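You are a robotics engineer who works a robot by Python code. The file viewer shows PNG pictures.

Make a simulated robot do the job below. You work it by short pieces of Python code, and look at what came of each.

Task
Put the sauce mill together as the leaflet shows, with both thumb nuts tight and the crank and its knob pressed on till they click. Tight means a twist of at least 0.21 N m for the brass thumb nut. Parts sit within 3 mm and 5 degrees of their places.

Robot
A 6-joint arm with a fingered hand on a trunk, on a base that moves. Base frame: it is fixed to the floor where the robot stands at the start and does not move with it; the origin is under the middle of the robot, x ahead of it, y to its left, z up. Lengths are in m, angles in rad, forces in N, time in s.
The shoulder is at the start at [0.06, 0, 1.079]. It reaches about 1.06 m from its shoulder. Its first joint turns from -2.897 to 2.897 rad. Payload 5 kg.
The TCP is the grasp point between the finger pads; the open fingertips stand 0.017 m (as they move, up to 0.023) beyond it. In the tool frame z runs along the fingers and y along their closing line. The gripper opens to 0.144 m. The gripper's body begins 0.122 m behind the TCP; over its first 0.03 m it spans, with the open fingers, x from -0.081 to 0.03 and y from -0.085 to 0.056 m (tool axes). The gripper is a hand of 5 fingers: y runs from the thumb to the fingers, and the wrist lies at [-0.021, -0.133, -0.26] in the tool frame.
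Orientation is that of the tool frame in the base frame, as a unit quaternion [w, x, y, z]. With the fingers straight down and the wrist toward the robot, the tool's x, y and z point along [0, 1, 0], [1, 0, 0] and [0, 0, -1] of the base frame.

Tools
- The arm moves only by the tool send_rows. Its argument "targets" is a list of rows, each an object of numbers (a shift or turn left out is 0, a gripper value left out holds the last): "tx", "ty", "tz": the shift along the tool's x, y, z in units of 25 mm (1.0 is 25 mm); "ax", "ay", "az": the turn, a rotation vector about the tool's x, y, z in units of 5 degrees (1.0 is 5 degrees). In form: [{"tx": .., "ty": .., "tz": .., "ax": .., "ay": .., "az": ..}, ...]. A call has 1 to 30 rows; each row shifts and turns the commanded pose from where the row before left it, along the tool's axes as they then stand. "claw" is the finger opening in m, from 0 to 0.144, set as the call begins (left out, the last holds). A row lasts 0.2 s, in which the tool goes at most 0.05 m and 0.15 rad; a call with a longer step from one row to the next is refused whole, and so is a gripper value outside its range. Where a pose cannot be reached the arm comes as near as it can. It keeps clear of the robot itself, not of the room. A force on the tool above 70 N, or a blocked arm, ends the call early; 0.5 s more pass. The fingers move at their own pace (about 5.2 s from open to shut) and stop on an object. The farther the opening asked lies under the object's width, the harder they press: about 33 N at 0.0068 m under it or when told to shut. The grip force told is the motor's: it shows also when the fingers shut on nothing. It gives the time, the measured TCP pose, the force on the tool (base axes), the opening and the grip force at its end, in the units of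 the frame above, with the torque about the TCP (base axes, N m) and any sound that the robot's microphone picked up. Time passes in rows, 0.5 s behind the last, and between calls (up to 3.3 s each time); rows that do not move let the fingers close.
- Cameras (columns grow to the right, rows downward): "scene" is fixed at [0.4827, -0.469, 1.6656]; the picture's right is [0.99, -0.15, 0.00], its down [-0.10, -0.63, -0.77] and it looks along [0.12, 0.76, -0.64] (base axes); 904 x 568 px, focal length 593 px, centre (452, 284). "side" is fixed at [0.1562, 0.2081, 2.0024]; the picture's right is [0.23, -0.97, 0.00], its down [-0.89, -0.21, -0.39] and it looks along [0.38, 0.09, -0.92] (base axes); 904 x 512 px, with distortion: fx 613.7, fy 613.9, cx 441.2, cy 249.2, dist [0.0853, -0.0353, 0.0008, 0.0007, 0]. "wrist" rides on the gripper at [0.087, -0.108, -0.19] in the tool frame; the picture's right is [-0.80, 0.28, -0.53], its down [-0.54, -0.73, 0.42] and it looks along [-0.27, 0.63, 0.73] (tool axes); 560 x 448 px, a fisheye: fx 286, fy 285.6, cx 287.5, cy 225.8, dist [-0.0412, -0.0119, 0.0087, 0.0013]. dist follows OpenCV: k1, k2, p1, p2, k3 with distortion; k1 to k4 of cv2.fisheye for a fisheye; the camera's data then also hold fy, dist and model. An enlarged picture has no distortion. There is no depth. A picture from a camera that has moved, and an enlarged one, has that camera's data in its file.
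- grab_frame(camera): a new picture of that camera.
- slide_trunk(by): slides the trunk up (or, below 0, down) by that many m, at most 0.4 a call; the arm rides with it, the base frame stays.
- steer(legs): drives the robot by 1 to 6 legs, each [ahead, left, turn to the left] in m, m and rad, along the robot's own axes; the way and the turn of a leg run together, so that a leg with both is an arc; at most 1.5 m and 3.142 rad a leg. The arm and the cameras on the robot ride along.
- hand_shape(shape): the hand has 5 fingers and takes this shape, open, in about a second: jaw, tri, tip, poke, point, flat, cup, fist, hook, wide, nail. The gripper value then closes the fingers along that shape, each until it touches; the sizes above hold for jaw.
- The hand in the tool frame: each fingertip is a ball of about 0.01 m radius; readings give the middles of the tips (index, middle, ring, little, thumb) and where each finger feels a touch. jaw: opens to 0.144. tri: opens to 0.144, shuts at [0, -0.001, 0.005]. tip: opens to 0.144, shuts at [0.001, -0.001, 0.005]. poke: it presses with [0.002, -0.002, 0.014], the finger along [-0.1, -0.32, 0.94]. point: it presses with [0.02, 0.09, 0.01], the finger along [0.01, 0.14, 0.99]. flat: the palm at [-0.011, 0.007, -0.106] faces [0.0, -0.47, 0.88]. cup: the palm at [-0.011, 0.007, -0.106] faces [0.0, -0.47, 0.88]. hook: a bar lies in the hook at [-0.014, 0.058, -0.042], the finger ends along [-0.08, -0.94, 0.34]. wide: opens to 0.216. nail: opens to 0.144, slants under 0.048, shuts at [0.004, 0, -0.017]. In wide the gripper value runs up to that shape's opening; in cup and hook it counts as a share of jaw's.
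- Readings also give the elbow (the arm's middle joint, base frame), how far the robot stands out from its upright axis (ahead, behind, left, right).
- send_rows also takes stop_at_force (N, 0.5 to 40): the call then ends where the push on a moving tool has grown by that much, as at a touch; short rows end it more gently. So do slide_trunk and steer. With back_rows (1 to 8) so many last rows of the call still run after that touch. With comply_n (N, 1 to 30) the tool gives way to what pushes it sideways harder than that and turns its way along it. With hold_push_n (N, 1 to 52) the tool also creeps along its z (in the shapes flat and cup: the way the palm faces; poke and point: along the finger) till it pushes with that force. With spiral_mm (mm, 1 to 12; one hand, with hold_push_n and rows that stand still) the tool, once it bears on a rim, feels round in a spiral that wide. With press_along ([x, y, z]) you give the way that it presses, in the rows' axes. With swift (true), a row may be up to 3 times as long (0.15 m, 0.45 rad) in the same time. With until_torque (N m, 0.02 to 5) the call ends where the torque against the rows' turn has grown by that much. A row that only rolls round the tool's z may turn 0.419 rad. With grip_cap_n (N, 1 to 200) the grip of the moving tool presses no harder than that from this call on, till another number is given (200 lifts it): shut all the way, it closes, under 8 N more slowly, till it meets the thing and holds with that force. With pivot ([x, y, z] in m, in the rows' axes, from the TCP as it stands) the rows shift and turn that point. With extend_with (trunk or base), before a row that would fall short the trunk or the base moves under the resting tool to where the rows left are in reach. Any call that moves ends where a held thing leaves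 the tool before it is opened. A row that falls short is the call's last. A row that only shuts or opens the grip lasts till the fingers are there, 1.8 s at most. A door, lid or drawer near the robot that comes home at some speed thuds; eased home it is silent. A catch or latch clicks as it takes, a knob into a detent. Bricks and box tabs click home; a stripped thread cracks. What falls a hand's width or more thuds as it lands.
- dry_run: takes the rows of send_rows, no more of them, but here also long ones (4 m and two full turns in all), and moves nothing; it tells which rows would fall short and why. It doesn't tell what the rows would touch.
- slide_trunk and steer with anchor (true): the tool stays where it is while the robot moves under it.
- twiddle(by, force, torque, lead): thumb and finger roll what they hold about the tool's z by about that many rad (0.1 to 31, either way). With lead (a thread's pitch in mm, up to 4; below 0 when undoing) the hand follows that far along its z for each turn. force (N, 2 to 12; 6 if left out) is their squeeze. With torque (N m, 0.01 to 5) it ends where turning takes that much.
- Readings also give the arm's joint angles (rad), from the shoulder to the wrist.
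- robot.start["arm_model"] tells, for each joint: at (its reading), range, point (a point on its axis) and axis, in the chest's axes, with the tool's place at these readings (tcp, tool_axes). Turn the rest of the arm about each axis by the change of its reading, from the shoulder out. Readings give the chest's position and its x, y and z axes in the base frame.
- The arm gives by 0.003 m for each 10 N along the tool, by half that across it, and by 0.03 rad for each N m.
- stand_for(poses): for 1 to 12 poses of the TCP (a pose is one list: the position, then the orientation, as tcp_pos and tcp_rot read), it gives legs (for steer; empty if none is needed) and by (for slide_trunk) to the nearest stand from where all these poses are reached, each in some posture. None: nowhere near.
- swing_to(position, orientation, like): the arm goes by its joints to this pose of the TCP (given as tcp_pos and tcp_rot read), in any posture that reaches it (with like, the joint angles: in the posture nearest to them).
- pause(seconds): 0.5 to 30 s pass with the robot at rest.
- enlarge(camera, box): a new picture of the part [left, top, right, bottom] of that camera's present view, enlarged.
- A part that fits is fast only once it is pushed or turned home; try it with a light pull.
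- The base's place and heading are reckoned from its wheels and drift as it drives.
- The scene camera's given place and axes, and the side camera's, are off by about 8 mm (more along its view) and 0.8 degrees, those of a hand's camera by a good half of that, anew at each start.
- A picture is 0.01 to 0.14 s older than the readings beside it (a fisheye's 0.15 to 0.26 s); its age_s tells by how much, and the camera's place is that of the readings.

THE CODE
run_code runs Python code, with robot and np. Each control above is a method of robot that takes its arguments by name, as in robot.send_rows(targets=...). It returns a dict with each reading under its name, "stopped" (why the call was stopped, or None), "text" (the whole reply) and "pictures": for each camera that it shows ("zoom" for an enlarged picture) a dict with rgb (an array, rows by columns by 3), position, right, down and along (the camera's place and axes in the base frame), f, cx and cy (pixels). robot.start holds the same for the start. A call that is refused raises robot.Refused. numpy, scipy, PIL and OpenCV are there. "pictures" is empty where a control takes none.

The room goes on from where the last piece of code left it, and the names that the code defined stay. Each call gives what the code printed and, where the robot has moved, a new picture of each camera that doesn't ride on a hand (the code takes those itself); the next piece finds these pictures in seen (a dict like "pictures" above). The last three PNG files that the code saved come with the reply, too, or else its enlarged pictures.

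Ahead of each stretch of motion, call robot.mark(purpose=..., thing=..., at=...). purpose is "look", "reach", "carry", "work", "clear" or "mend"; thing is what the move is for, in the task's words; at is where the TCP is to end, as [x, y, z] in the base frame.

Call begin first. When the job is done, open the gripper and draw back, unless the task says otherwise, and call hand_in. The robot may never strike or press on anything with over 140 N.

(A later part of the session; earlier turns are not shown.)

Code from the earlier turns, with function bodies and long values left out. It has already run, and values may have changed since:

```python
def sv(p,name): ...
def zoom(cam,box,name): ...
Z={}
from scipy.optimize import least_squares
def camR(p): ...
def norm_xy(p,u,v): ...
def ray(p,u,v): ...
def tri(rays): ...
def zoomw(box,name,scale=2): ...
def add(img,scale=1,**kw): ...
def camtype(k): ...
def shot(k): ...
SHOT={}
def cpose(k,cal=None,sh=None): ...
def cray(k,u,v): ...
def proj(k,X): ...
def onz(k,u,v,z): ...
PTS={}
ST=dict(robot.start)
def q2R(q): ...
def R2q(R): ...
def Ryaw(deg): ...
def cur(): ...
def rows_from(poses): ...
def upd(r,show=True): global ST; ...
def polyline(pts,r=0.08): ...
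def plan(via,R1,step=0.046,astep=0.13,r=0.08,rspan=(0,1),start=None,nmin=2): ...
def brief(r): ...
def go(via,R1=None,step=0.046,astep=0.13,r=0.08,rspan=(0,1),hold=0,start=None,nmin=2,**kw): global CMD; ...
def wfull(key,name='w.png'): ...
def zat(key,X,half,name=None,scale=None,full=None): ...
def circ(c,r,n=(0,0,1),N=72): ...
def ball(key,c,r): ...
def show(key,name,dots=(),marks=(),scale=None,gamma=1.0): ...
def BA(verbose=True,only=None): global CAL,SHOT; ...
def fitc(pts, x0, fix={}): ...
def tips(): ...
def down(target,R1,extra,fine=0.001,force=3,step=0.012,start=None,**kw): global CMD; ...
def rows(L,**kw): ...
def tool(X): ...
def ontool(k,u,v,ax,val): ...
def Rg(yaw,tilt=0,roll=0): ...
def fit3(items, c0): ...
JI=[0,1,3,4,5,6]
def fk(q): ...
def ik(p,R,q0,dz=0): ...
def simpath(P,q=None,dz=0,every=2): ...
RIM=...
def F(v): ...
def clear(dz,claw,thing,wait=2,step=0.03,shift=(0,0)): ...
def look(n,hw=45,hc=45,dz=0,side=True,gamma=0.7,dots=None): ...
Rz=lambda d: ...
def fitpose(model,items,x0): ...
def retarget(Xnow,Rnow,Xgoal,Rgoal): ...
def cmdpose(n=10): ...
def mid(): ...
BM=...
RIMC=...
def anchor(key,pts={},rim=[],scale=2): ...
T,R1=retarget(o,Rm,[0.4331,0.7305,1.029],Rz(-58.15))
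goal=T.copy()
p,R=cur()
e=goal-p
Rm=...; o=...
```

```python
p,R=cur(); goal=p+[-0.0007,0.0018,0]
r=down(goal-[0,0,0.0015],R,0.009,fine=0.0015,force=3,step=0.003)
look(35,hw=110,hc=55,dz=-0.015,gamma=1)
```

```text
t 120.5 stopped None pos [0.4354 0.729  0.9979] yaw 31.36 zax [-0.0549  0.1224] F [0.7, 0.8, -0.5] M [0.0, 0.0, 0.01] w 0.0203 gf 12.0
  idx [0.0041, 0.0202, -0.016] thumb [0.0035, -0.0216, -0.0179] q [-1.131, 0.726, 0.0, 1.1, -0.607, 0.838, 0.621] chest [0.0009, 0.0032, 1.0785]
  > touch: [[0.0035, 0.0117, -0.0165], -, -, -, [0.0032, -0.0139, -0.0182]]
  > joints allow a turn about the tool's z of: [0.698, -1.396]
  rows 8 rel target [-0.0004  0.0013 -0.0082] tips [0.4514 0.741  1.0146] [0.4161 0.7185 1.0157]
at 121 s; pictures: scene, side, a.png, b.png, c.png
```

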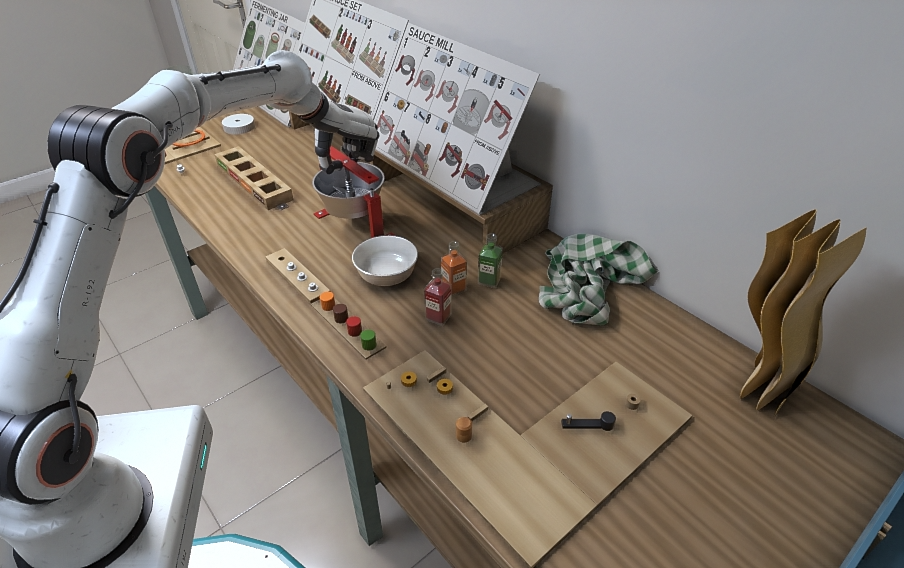

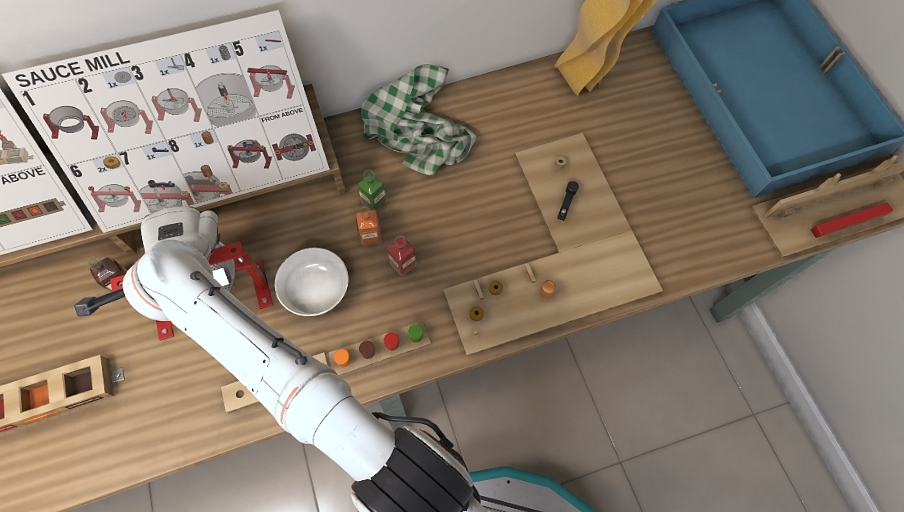

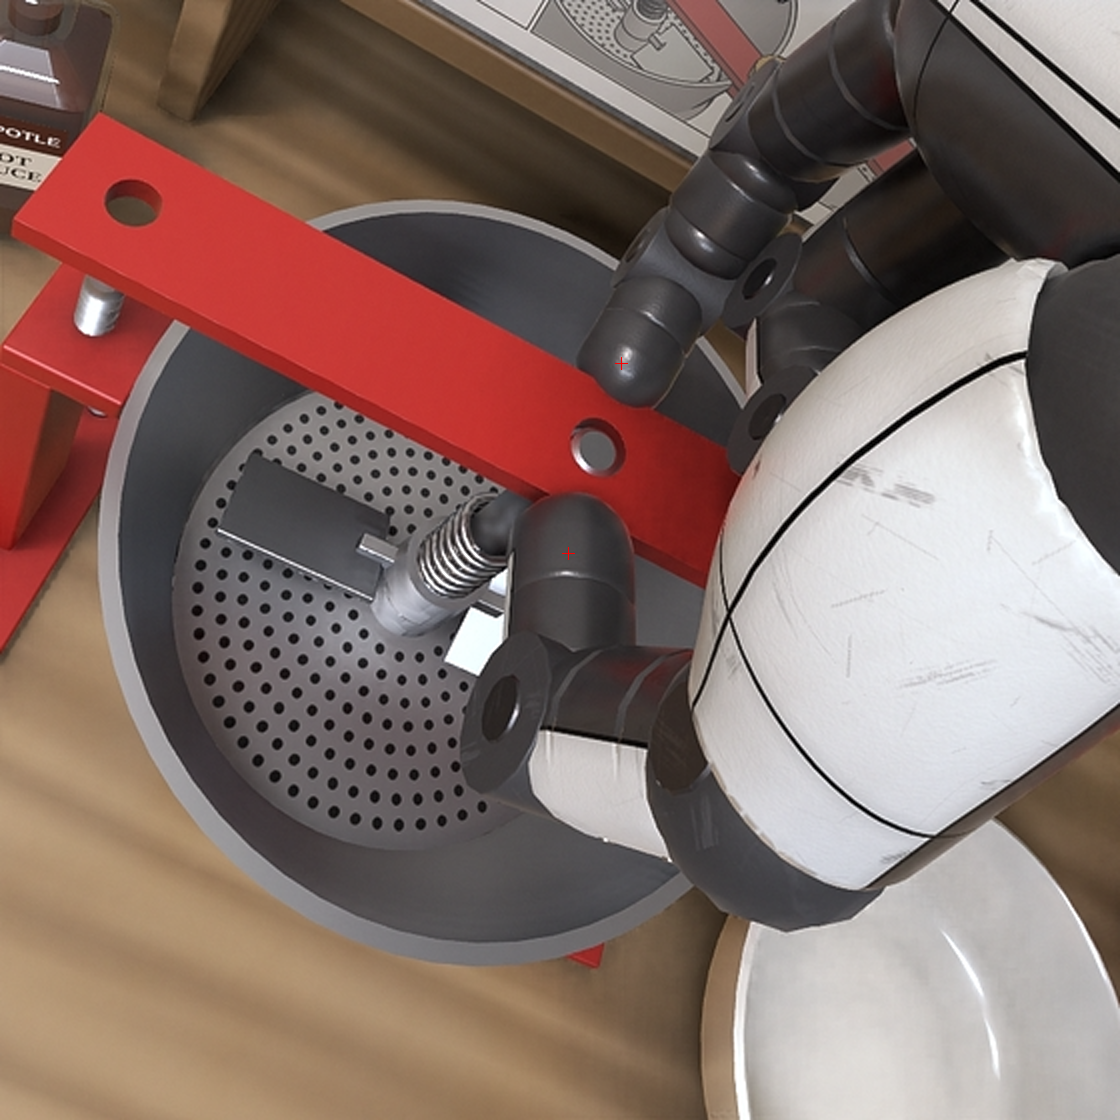

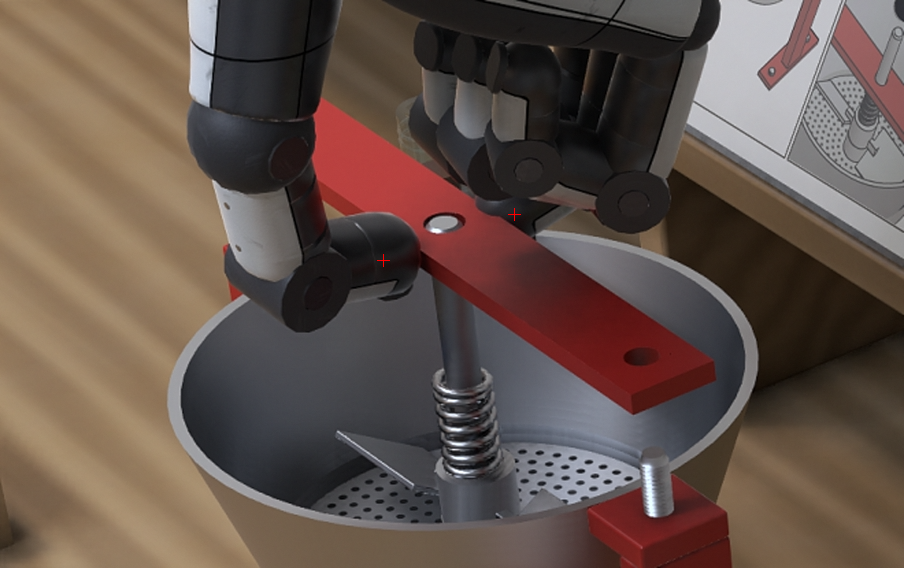

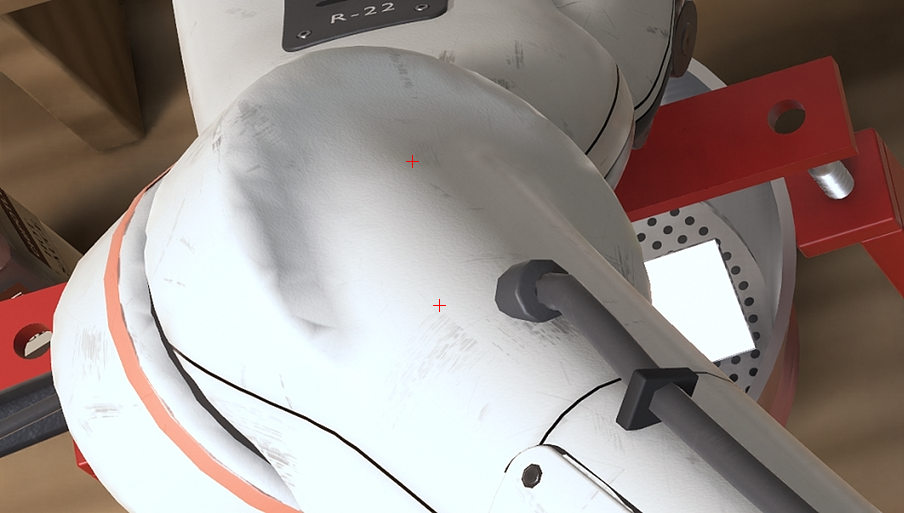

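```python
anchor('w35_a',{},[(98,540),(470,966),(420,199)])
o,Rm=fitpose(BM,[('w35_a',2,dict(h1=(133,203),h2=(598,447),lb=(101,112),lf=(13,219))),('c_t35',1,dict(h2=(444,223),h3=(641,356),rb=(715,360),rf=(632,394))),('s_t35',1,dict(h3=(787,117),rb=(832,57),rf=(851,146)))],[.44,.73,1.04,-57])
eL=o+Rm@BM['h1']-PTS['studL']; eR=o+Rm@BM['h3']-PTS['studR']; print(eL,eR)
MILL=(PTS['studL']+PTS['studR'])/2
if max(np.linalg.norm(eL[:2]),np.linalg.norm(eR[:2]))<0.0025:
    p,R=cur(); e=-(eL+eR)/2*0.6; e[2]=-0.019
    r=down(p+e,R,0.0255,fine=0.0015,force=5,step=0.004)
    look(36,hw=110,hc=55,dz=0,gamma=1)
```

```text
shot [ 0.0001 -0.0005 -0.0007  0.0023  0.0003  0.0007] res [ 0.2 -1.2 -1.2]
pos [0.4332 0.7308 1.019 ] axis tilt deg [-0.4605  0.2505] yaw -58.2 res 0.00035
[ 0.0003 -0.0009  0.028 ] [-0.0004 -0.0004  0.0294]
t 126.2 stopped stopped in row 25: the force on the tool changed by as much as was asked; the commanded pose now lies on the row's line, as far along as the tool got pos [0.4377 0.7303 0.9566] yaw 31.36 zax [-0.0549  0.1224] F [-0.2, -0.7, 1.2] M [-0.02, 0.01, 0.0] w 0.021 gf 12.5
  idx [0.004, 0.0188, -0.0161] thumb [0.0023, -0.022, -0.0179] q [-1.131, 0.761, 0.0, 1.143, -0.623, 0.752, 0.696] chest [0.0009, 0.0029, 1.0785]
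  > touch: [[0.0043, 0.0112, -0.0172], -, -, -, [0.0035, -0.014, -0.0175]]
  > joints allow a turn about the tool's z of: [0.698, -0.349]
  > stopped in row 25: the force on the tool changed by as much as was asked; the commanded pose now lies on the row's line, as far along as the tool got
  rows 25 rel target [ 0.0023  0.0009 -0.0223] tips [0.4526 0.7415 0.9734] [0.4187 0.7186 0.9743]
at 126 s; pictures: scene, side, a.png, b.png, c.png
```

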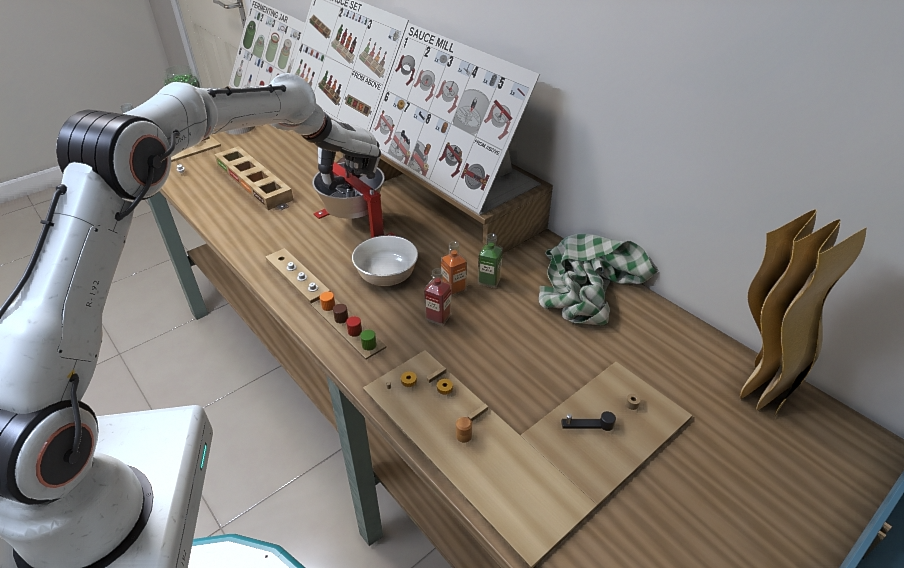

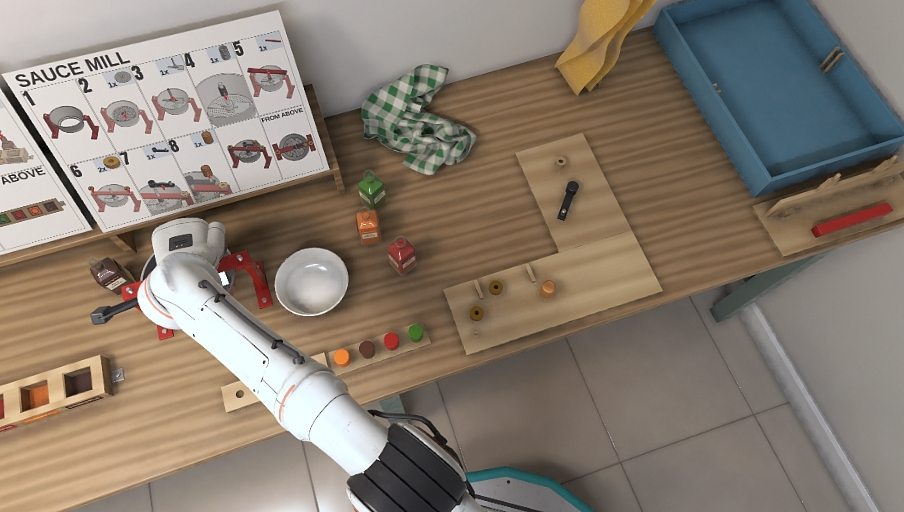

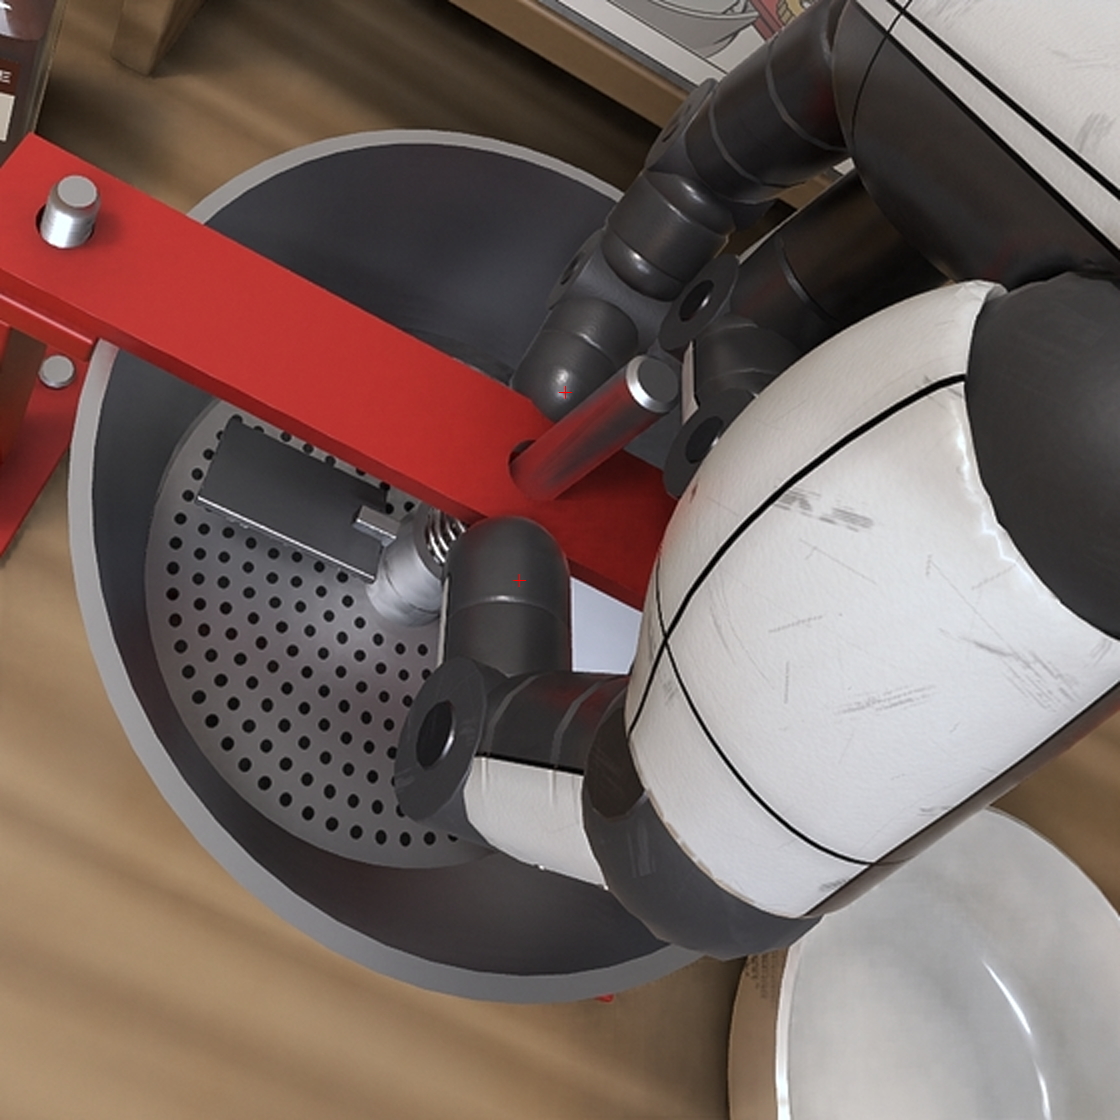

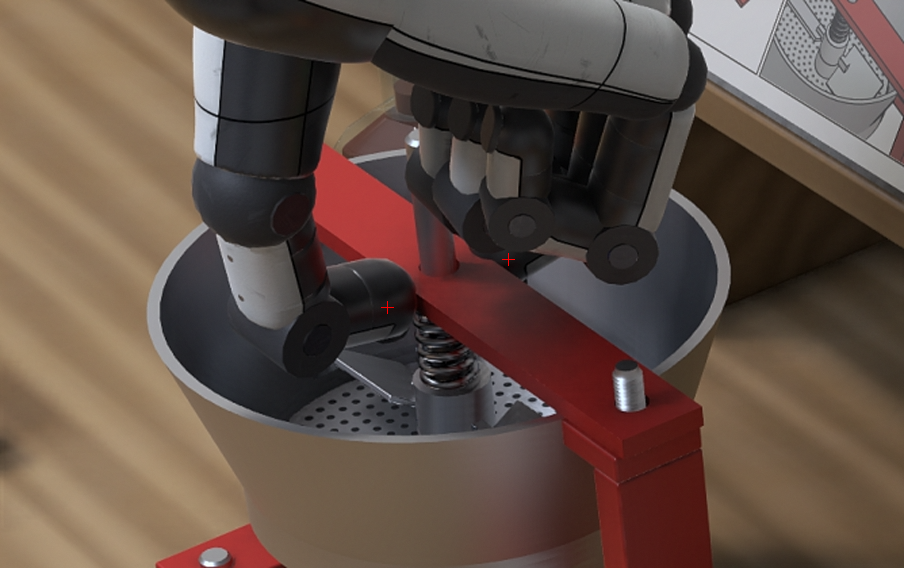

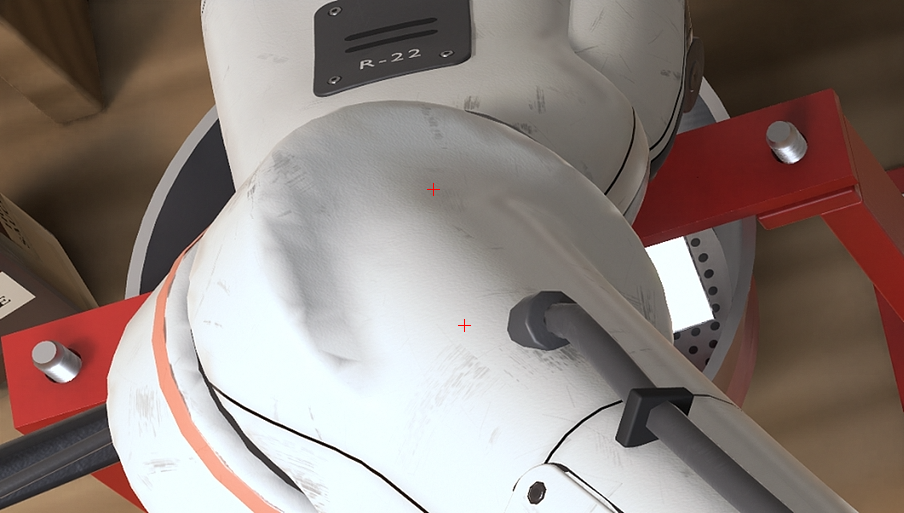

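```python
r=clear(0.085,0.04,'cross bar',wait=2,step=0.025)
look(37,hw=110,hc=50,dz=-0.07,gamma=1,side=False)
zat('c_stud',PTS['studR']-[0,0,.005],12,'c.png')
Gn=np.array([0.0038,-0.0012,-0.0172])
for name,X,yaws in [('nut1',PTS['nut1'],(45,55)),('nut2',PTS['nut2'],(35,45)),('knob',PTS['knob']-[0,0,.012],(25,40)),('studR',PTS['studR']+[0,0,.015],(35,)),('studL',PTS['studL']+[0,0,.04],(40,57))]:
    for y in yaws:
        for dz in (0,0.1):
            R1=Rg(y); T=X-[0,0,.003]-R1@Gn; q=ST['joint angles']
            for p_,R_ in plan([[T[0],T[1],1.04],T],R1): q,e=ik(p_,R_,q,dz)
            print(name,y,dz,q[JI].round(2),round(e,4))
print('nut radius',fitc([('s_bar',[(181,259),(257,259),(219,221),(219,296)],1),('c_bar',[(332,88),(411,88),(371,56)],1)],[.5167,.2195,.8644,.014],{2:.8644}))
```

```text
t 129.3 stopped None pos [0.4373 0.7302 1.0408] yaw 31.36 zax [-0.0559  0.1206] F [0.3, 0.1, -0.7] M [-0.03, 0.04, 0.01] w 0.0398 gf 0.1
  idx [0.0031, 0.0299, -0.016] thumb [0.0026, -0.0312, -0.0185] q [-1.131, 0.716, 0.0, 1.011, -0.604, 0.949, 0.539] chest [0.001, 0.0031, 1.0785]
  > joints allow a turn about the tool's z of: [0.524, -1.396]
nut1 45 0 [-0.27  0.24  2.27  1.33  0.35 -1.92] 0.0
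nut1 45 0.1 [-0.27  0.5   2.26  2.03  0.41 -2.69] 0.0
nut1 55 0 [-0.23  0.27  2.22  1.15  0.5  -2.  ] 0.0
nut1 55 0.1 [-0.23  0.53  2.2   1.67  0.49 -2.56] 0.0
nut2 35 0 [-0.22  0.32  2.15  1.25  0.28 -1.71] 0.0
nut2 35 0.1 [-0.22  0.56  2.14  2.09  0.33 -2.59] 0.0
nut2 45 0 [-0.18  0.35  2.11  1.12  0.43 -1.82] 0.0
nut2 45 0.1 [-0.18  0.58  2.09  1.69  0.42 -2.42] 0.0
knob 25 0 [-0.03  0.28  2.18  1.19  0.29 -1.66] 0.0
knob 25 0.1 [-0.03  0.52  2.17  2.04  0.33 -2.56] 0.0
knob 40 0 [ 0.03  0.33  2.1   1.02  0.52 -1.86] 0.0
knob 40 0.1 [ 0.03  0.56  2.09  1.5   0.48 -2.36] 0.0
studR 35 0 [-1.03  0.63  1.27 -0.61  0.79  0.46] 0.0
studR 35 0.1 [-1.03  0.74  1.35 -0.68  0.59  0.67] 0.0
studL 40 0 [-1.25  1.16  0.29 -0.73  1.35  0.22] 0.0
studL 40 0.1 [-1.25  1.1   0.66 -0.69  1.01  0.47] 0.0
studL 57 0 [-1.19  1.05  0.49 -0.45  1.13 -0.07] 0.0
studL 57 0.1 [-1.19  1.05  0.73 -0.4   0.85  0.07] 0.0
nut radius (array([0.5169, 0.2197, 0.8644, 0.0139]), np.float64(0.0003427957531309117))
at 129 s; pictures: scene, side, a.png, b.png, c.png
```

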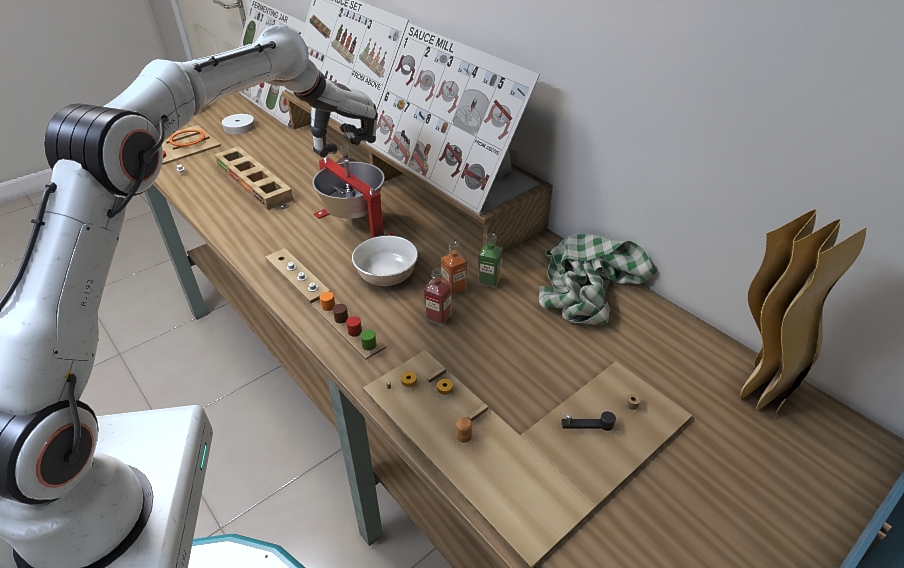

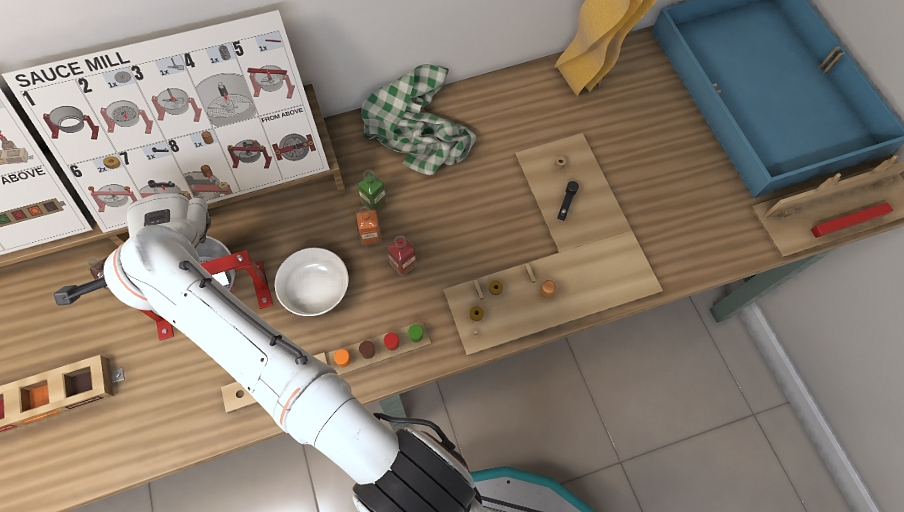

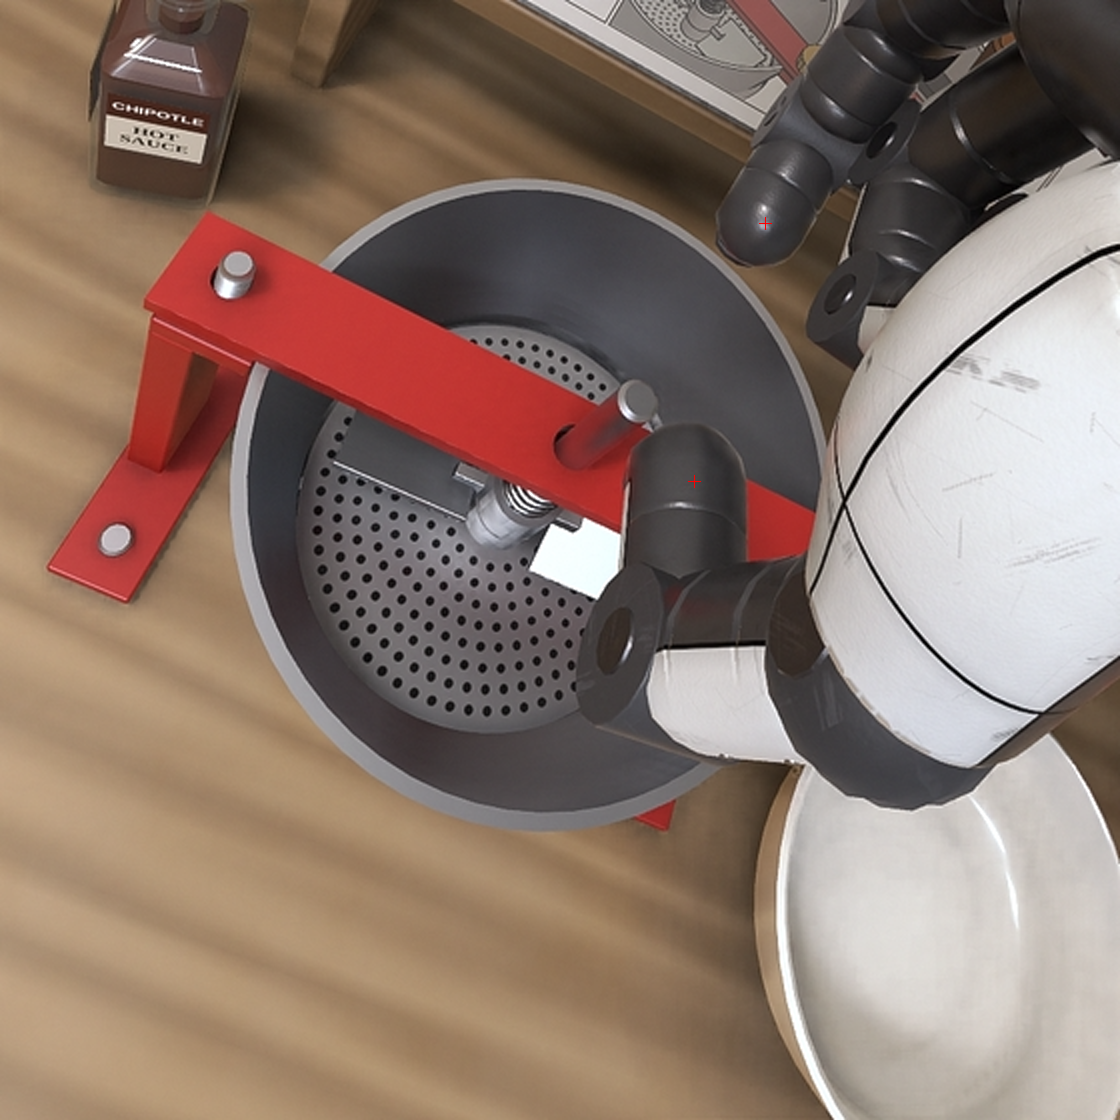

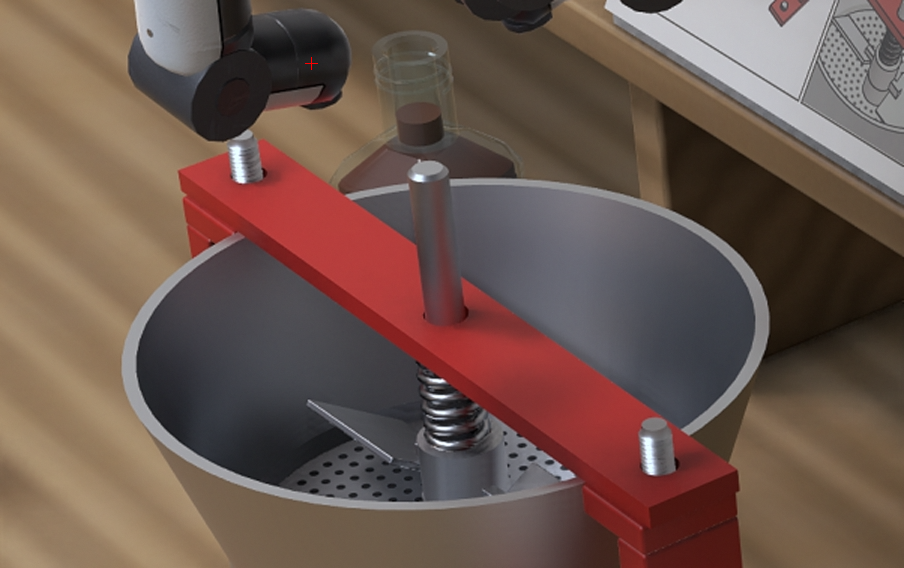

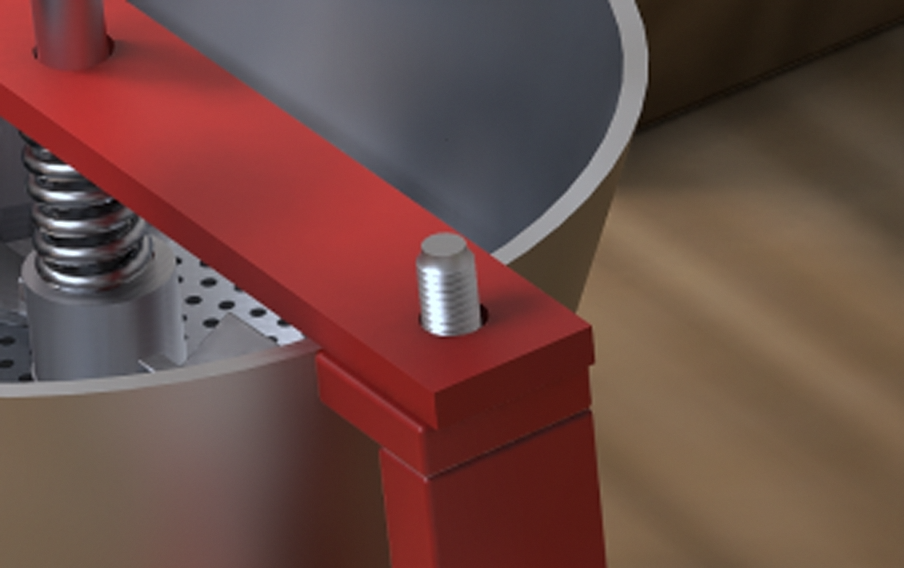

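```python
def travel(via,R1,r,rspan=(0.05,0.88),step=0.046,hold=2,**kw):
    st=cmdpose(20)
    P=plan(via,R1,step=step,r=r,rspan=rspan,start=st); q=simpath(P,every=100)
    d=robot.dry_run(targets=rows_from(P))['text'].splitlines()[0]; print(len(P),d)
    assert d.startswith('every')
    return go(via,R1,step=step,r=r,rspan=rspan,start=st,hold=hold,**kw)
R1=Rg(50); T=PTS['nut1']+[0,0,0.004]-R1@Gn
robot.mark(purpose='reach',thing='thumb nut',at=F(T-[0,0,.007]))
r=travel([[0.47,0.55,1.04],[T[0],T[1],0.955],T],R1,[0.1,0.07],claw=0.043)
look(38,hw=50,hc=45,dz=-0.005,dots=[circ(PTS['nut1'],.0042,N=20)]); cmdpose(); print(tool(PTS['nut1']))
Z['s_r3']=robot.enlarge(camera='side',box=[118,230,260,325])['pictures']['zoom']
```

```text
cmd-meas [-0.0008 -0.0007  0.0003 -0.0028 -0.0037  0.003 ] rms 0.00038
0 [0.436 0.73  1.041] [-1.13  0.71  1.02 -0.61  0.95  0.55] 0.0
18 [0.52  0.218 0.851] [-0.25  0.24  2.25  1.19  0.43 -1.91] 0.0
19 every row is in reach
t 133.4 stopped None pos [0.5189 0.2175 0.8493] yaw 50.12 zax [0.0002 0.0063] F [0.4, -0.1, -0.9] M [-0.03, -0.02, 0.01] w 0.0413 gf 0.0
  idx [0.0031, 0.0317, -0.0155] thumb [0.0017, -0.0329, -0.0175] q [-0.251, 0.243, 0.0, 2.251, 1.211, 0.436, -1.932] chest [0.0015, -0.0004, 1.0784]
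  > mean force: [0.5, 0.14, -0.01]
  > joints allow a turn about the tool's z of: [0.349, -1.571]
  rows 20 err [-0.0015 -0.0005 -0.0019]
cmd-meas [-0.0001  0.0016 -0.      0.0023  0.0013  0.0022] rms 0.00036
[ 0.0031  0.0002 -0.0151]
at 133 s; pictures: scene, side, a.png, b.png, c.png
```

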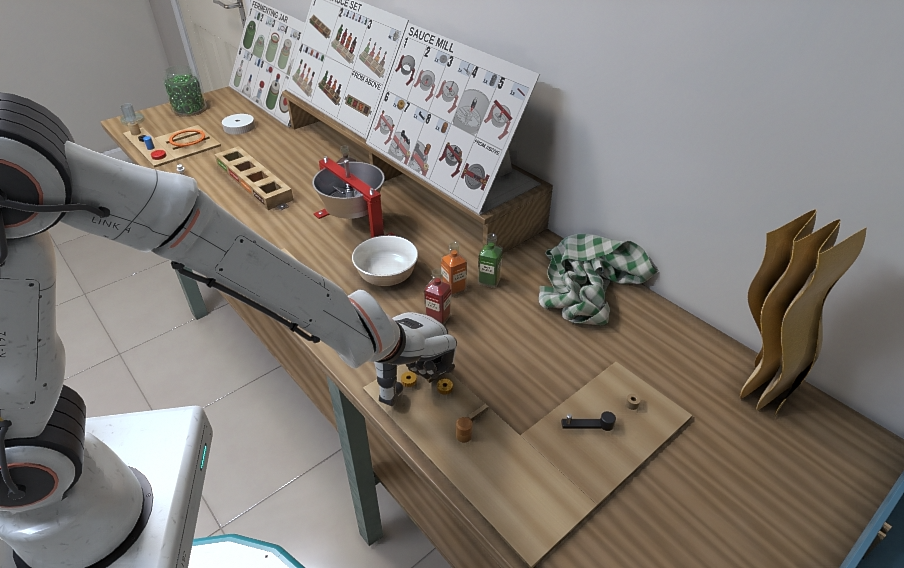

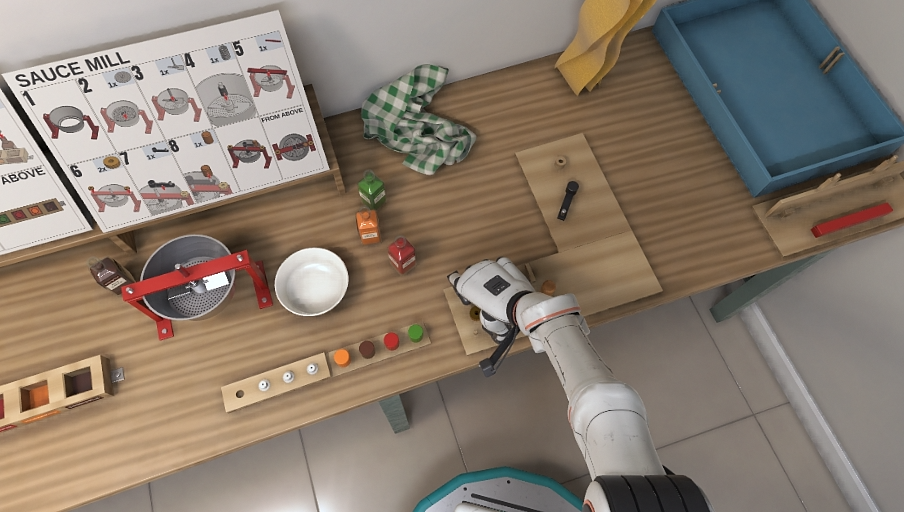

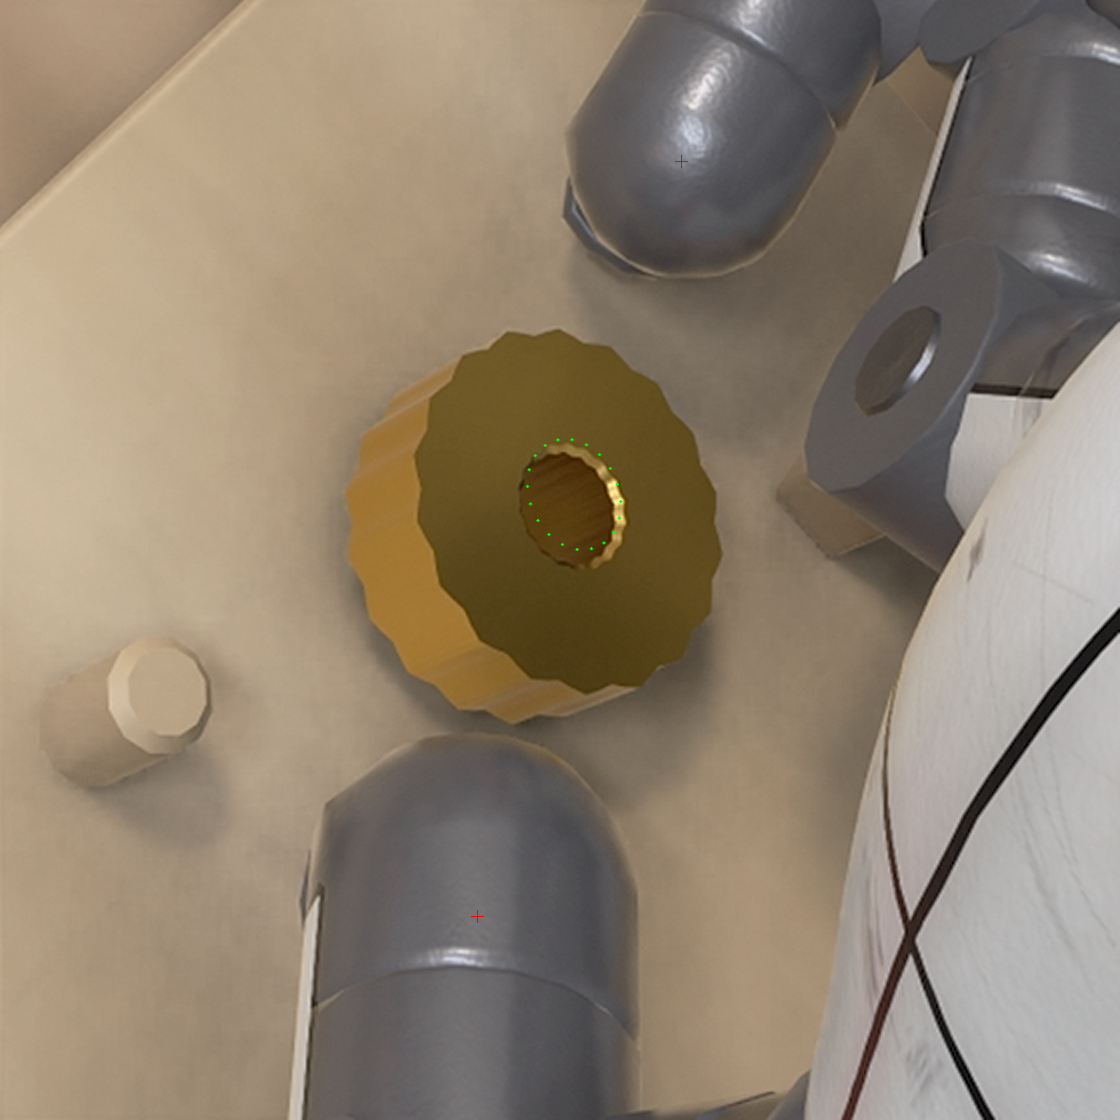

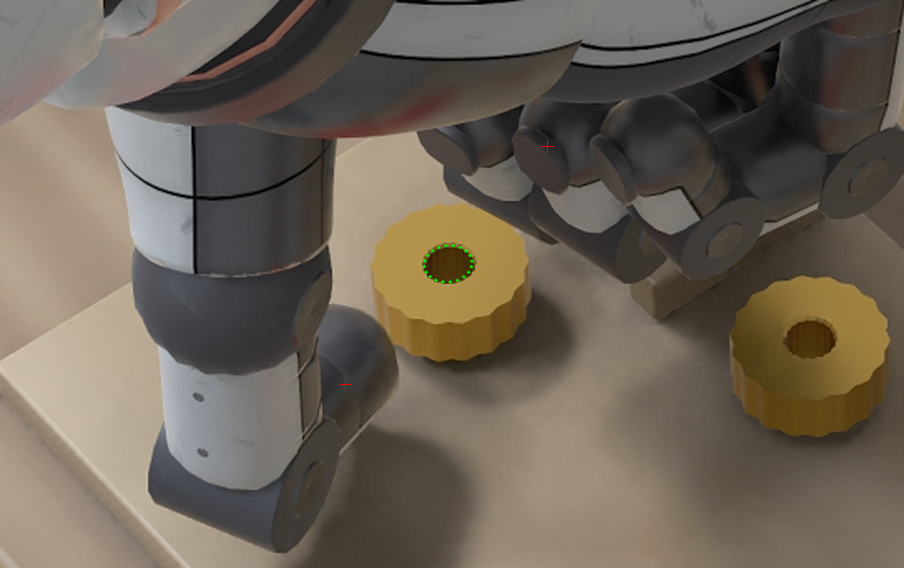

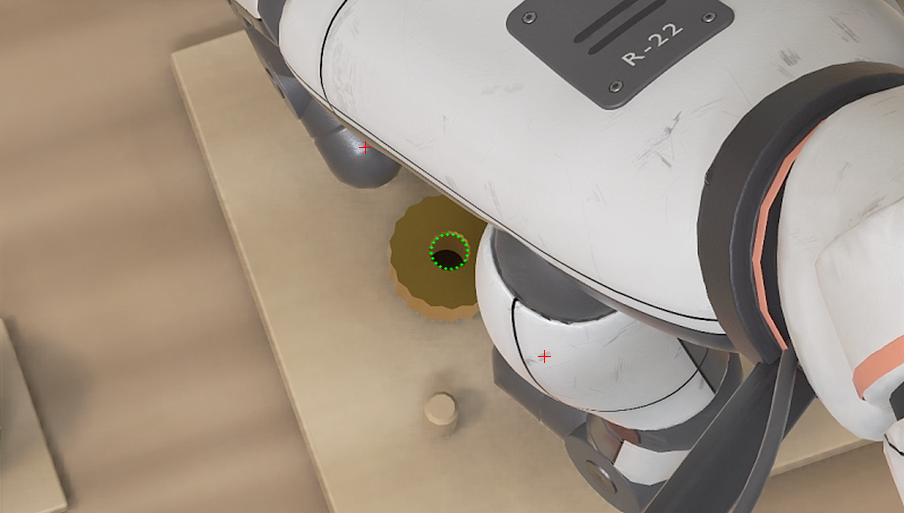

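```python
r=rows([{'tx':-0.0004/.025,'ty':0.0002/.025,'tz':0.0027/.025}]*2+[{'tx':0.}]*4,claw=0.0,grip_cap_n=10)
look(39,hw=50,hc=45,dz=0,dots=[circ(PTS['nut1'],.0042,N=20)],side=False); print(tool(PTS['nut1']))
```

```text
t 135.1 stopped None pos [0.5194 0.2193 0.8439] yaw 50.01 zax [-0.0024  0.0051] F [-0.9, 0.7, 0.0] M [-0.03, -0.01, -0.02] w 0.0218 gf 9.8
  idx [0.0035, 0.0188, -0.0161] thumb [0.0027, -0.0242, -0.0181] q [-0.253, 0.258, 0.0, 2.248, 1.246, 0.431, -1.963] chest [0.0015, -0.0004, 1.0784]
  > mean force: [0.12, 0.02, 0.06]
  > touch: [[0.003, 0.0124, -0.0161], -, -, -, [0.0051, -0.0144, -0.018]]
  > joints allow a turn about the tool's z of: [0.349, -1.571]
[ 0.0023 -0.0015 -0.0205]
at 135 s; pictures: scene, side, a.png, b.png
```

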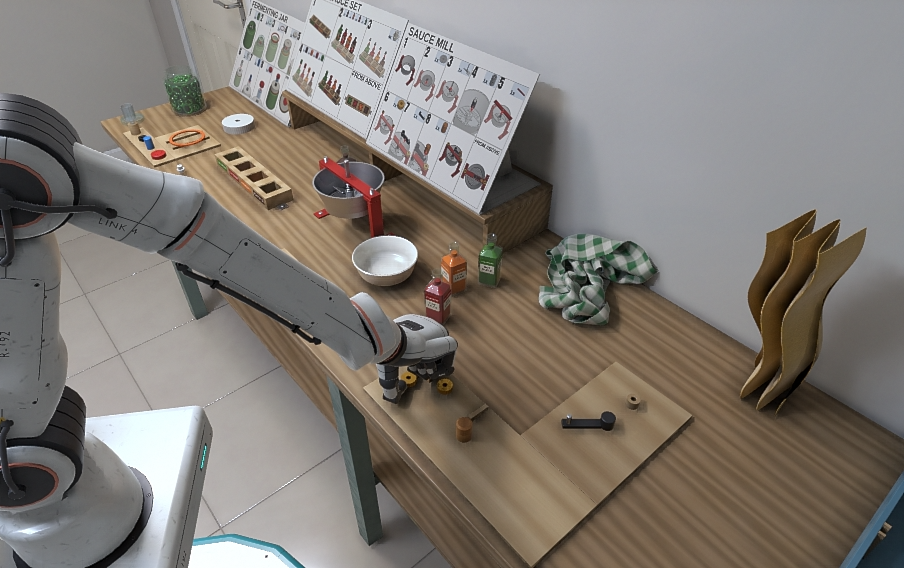

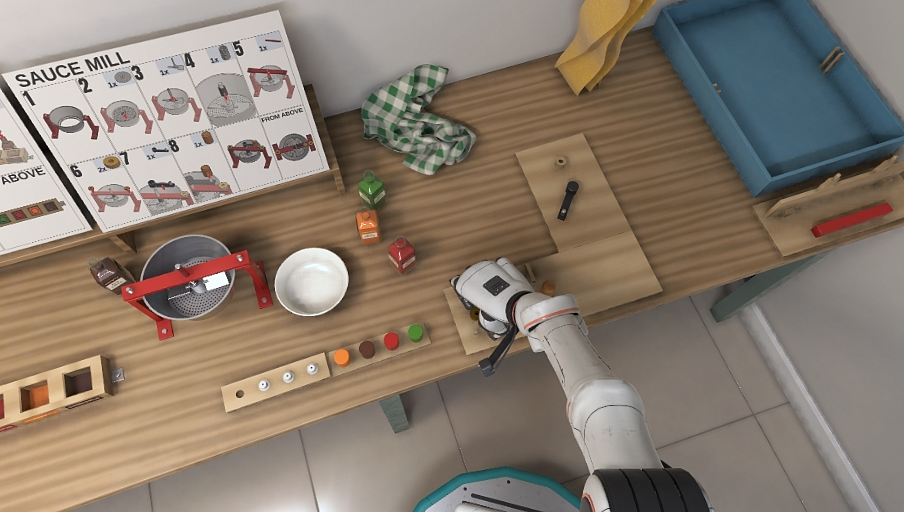

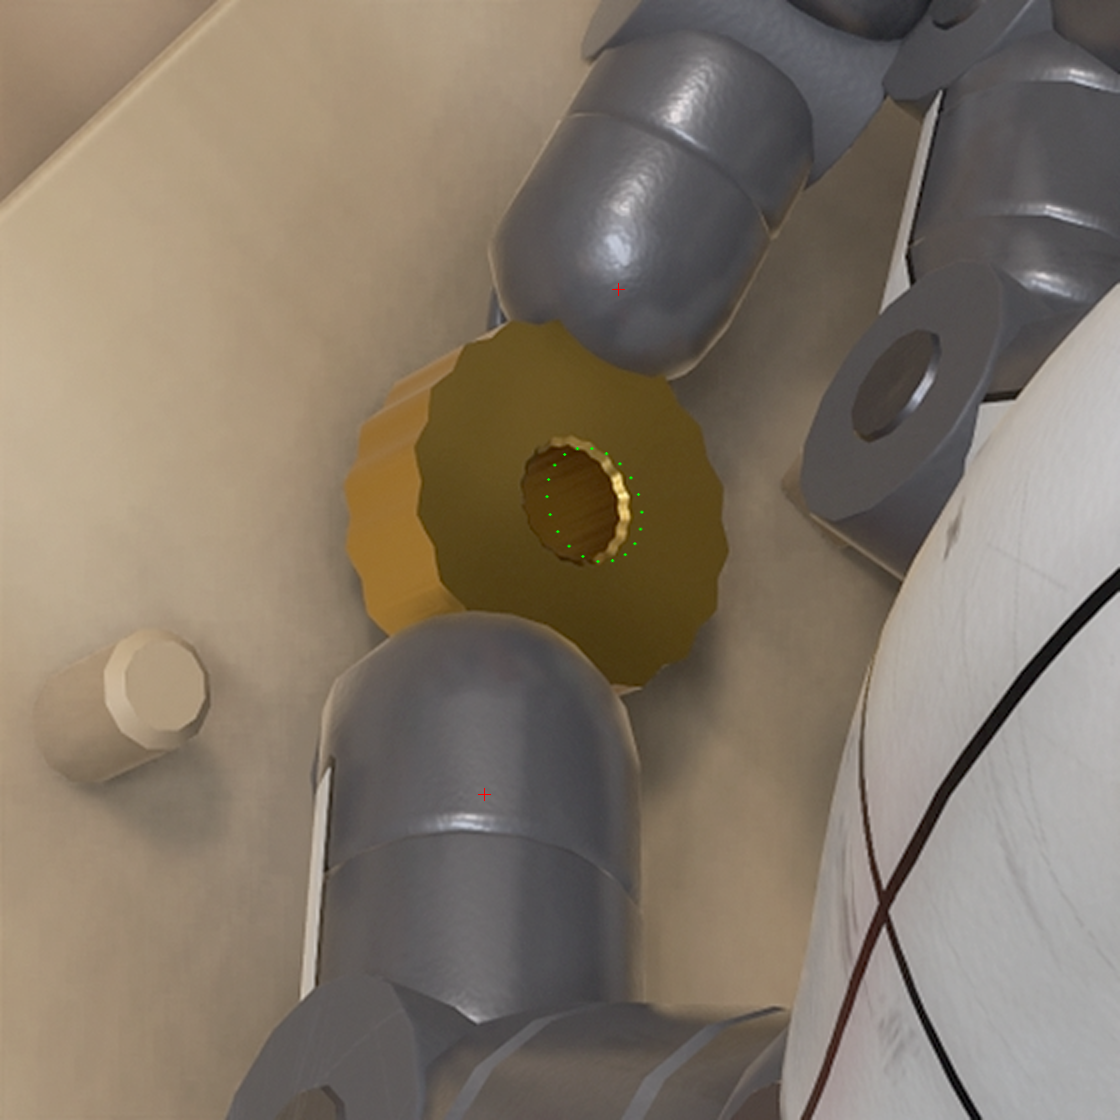

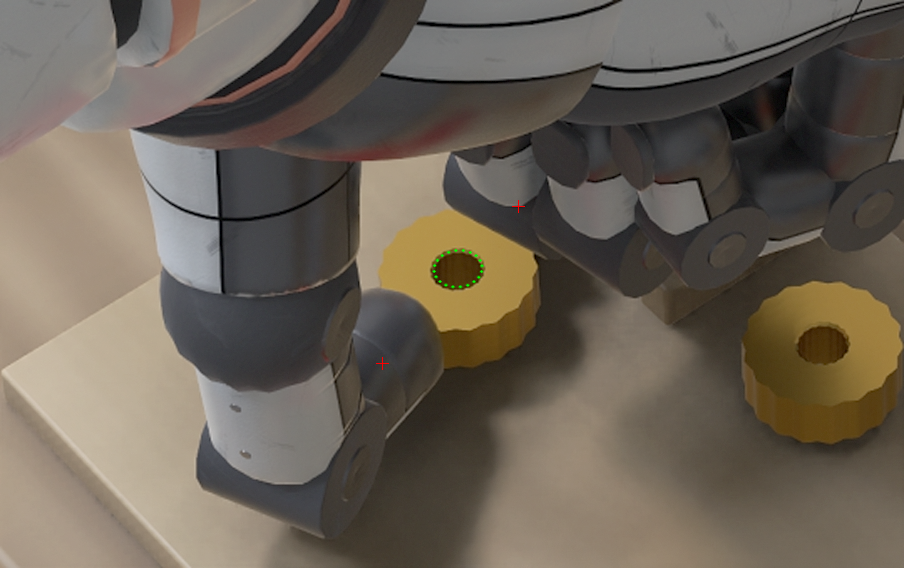

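```python
NT=np.array([0.0033,-0.0015,-0.0205])
R1=Rg(35); T=PTS['studR']+[0,0,0.015+0.009]-R1@NT; p,R=cur()
robot.mark(purpose='carry',thing='thumb nut',at=F(T-[0,0,.01]))
r=travel([p+[0,0,0.11],[T[0]-0.005,T[1]-0.16,T[2]+0.03],T+[0,0,0.03],T],R1,[0.07,0.08,0.025],step=0.04,rspan=(0.1,0.9),hold=3)
look(40,hw=50,hc=30,dz=-0.008,dots=[circ(PTS['studR'],.003,N=20)],gamma=.9); cmdpose()
```

```text
cmd-meas [ 0.0003  0.0002 -0.0005  0.0021  0.0021  0.0005] rms 0.00049
0 [0.52  0.219 0.843] [-0.26  0.26  2.25  1.24  0.43 -1.95] 0.0
18 [0.486 0.649 0.994] [-1.04  0.64  1.24 -0.61  0.82  0.44] 0.0
19 every row is in reach
t 139.4 stopped None pos [0.4875 0.6482 0.9941] yaw 34.82 zax [0. 0.] F [0.3, 0.1, -0.9] M [0.01, -0.01, 0.0] w 0.0206 gf 10.0
  idx [0.0044, 0.0196, -0.0152] thumb [0.0027, -0.0242, -0.0181] q [-1.033, 0.632, 0.0, 1.243, -0.604, 0.819, 0.438] chest [0.0018, 0.0029, 1.0792]
  > mean force: [0.18, 0.17, -0.41]
  > touch: [[0.0035, 0.013, -0.0162], -, -, -, [0.0038, -0.0142, -0.0178]]
  > joints allow a turn about the tool's z of: [1.047, -1.396]
  rows 21 err [ 0.0014 -0.0012  0.0002]
cmd-meas [-0.0006  0.0006 -0.0011  0.0003 -0.0022  0.    ] rms 0.00033
at 139 s; pictures: scene, side, a.png, b.png, c.png
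```

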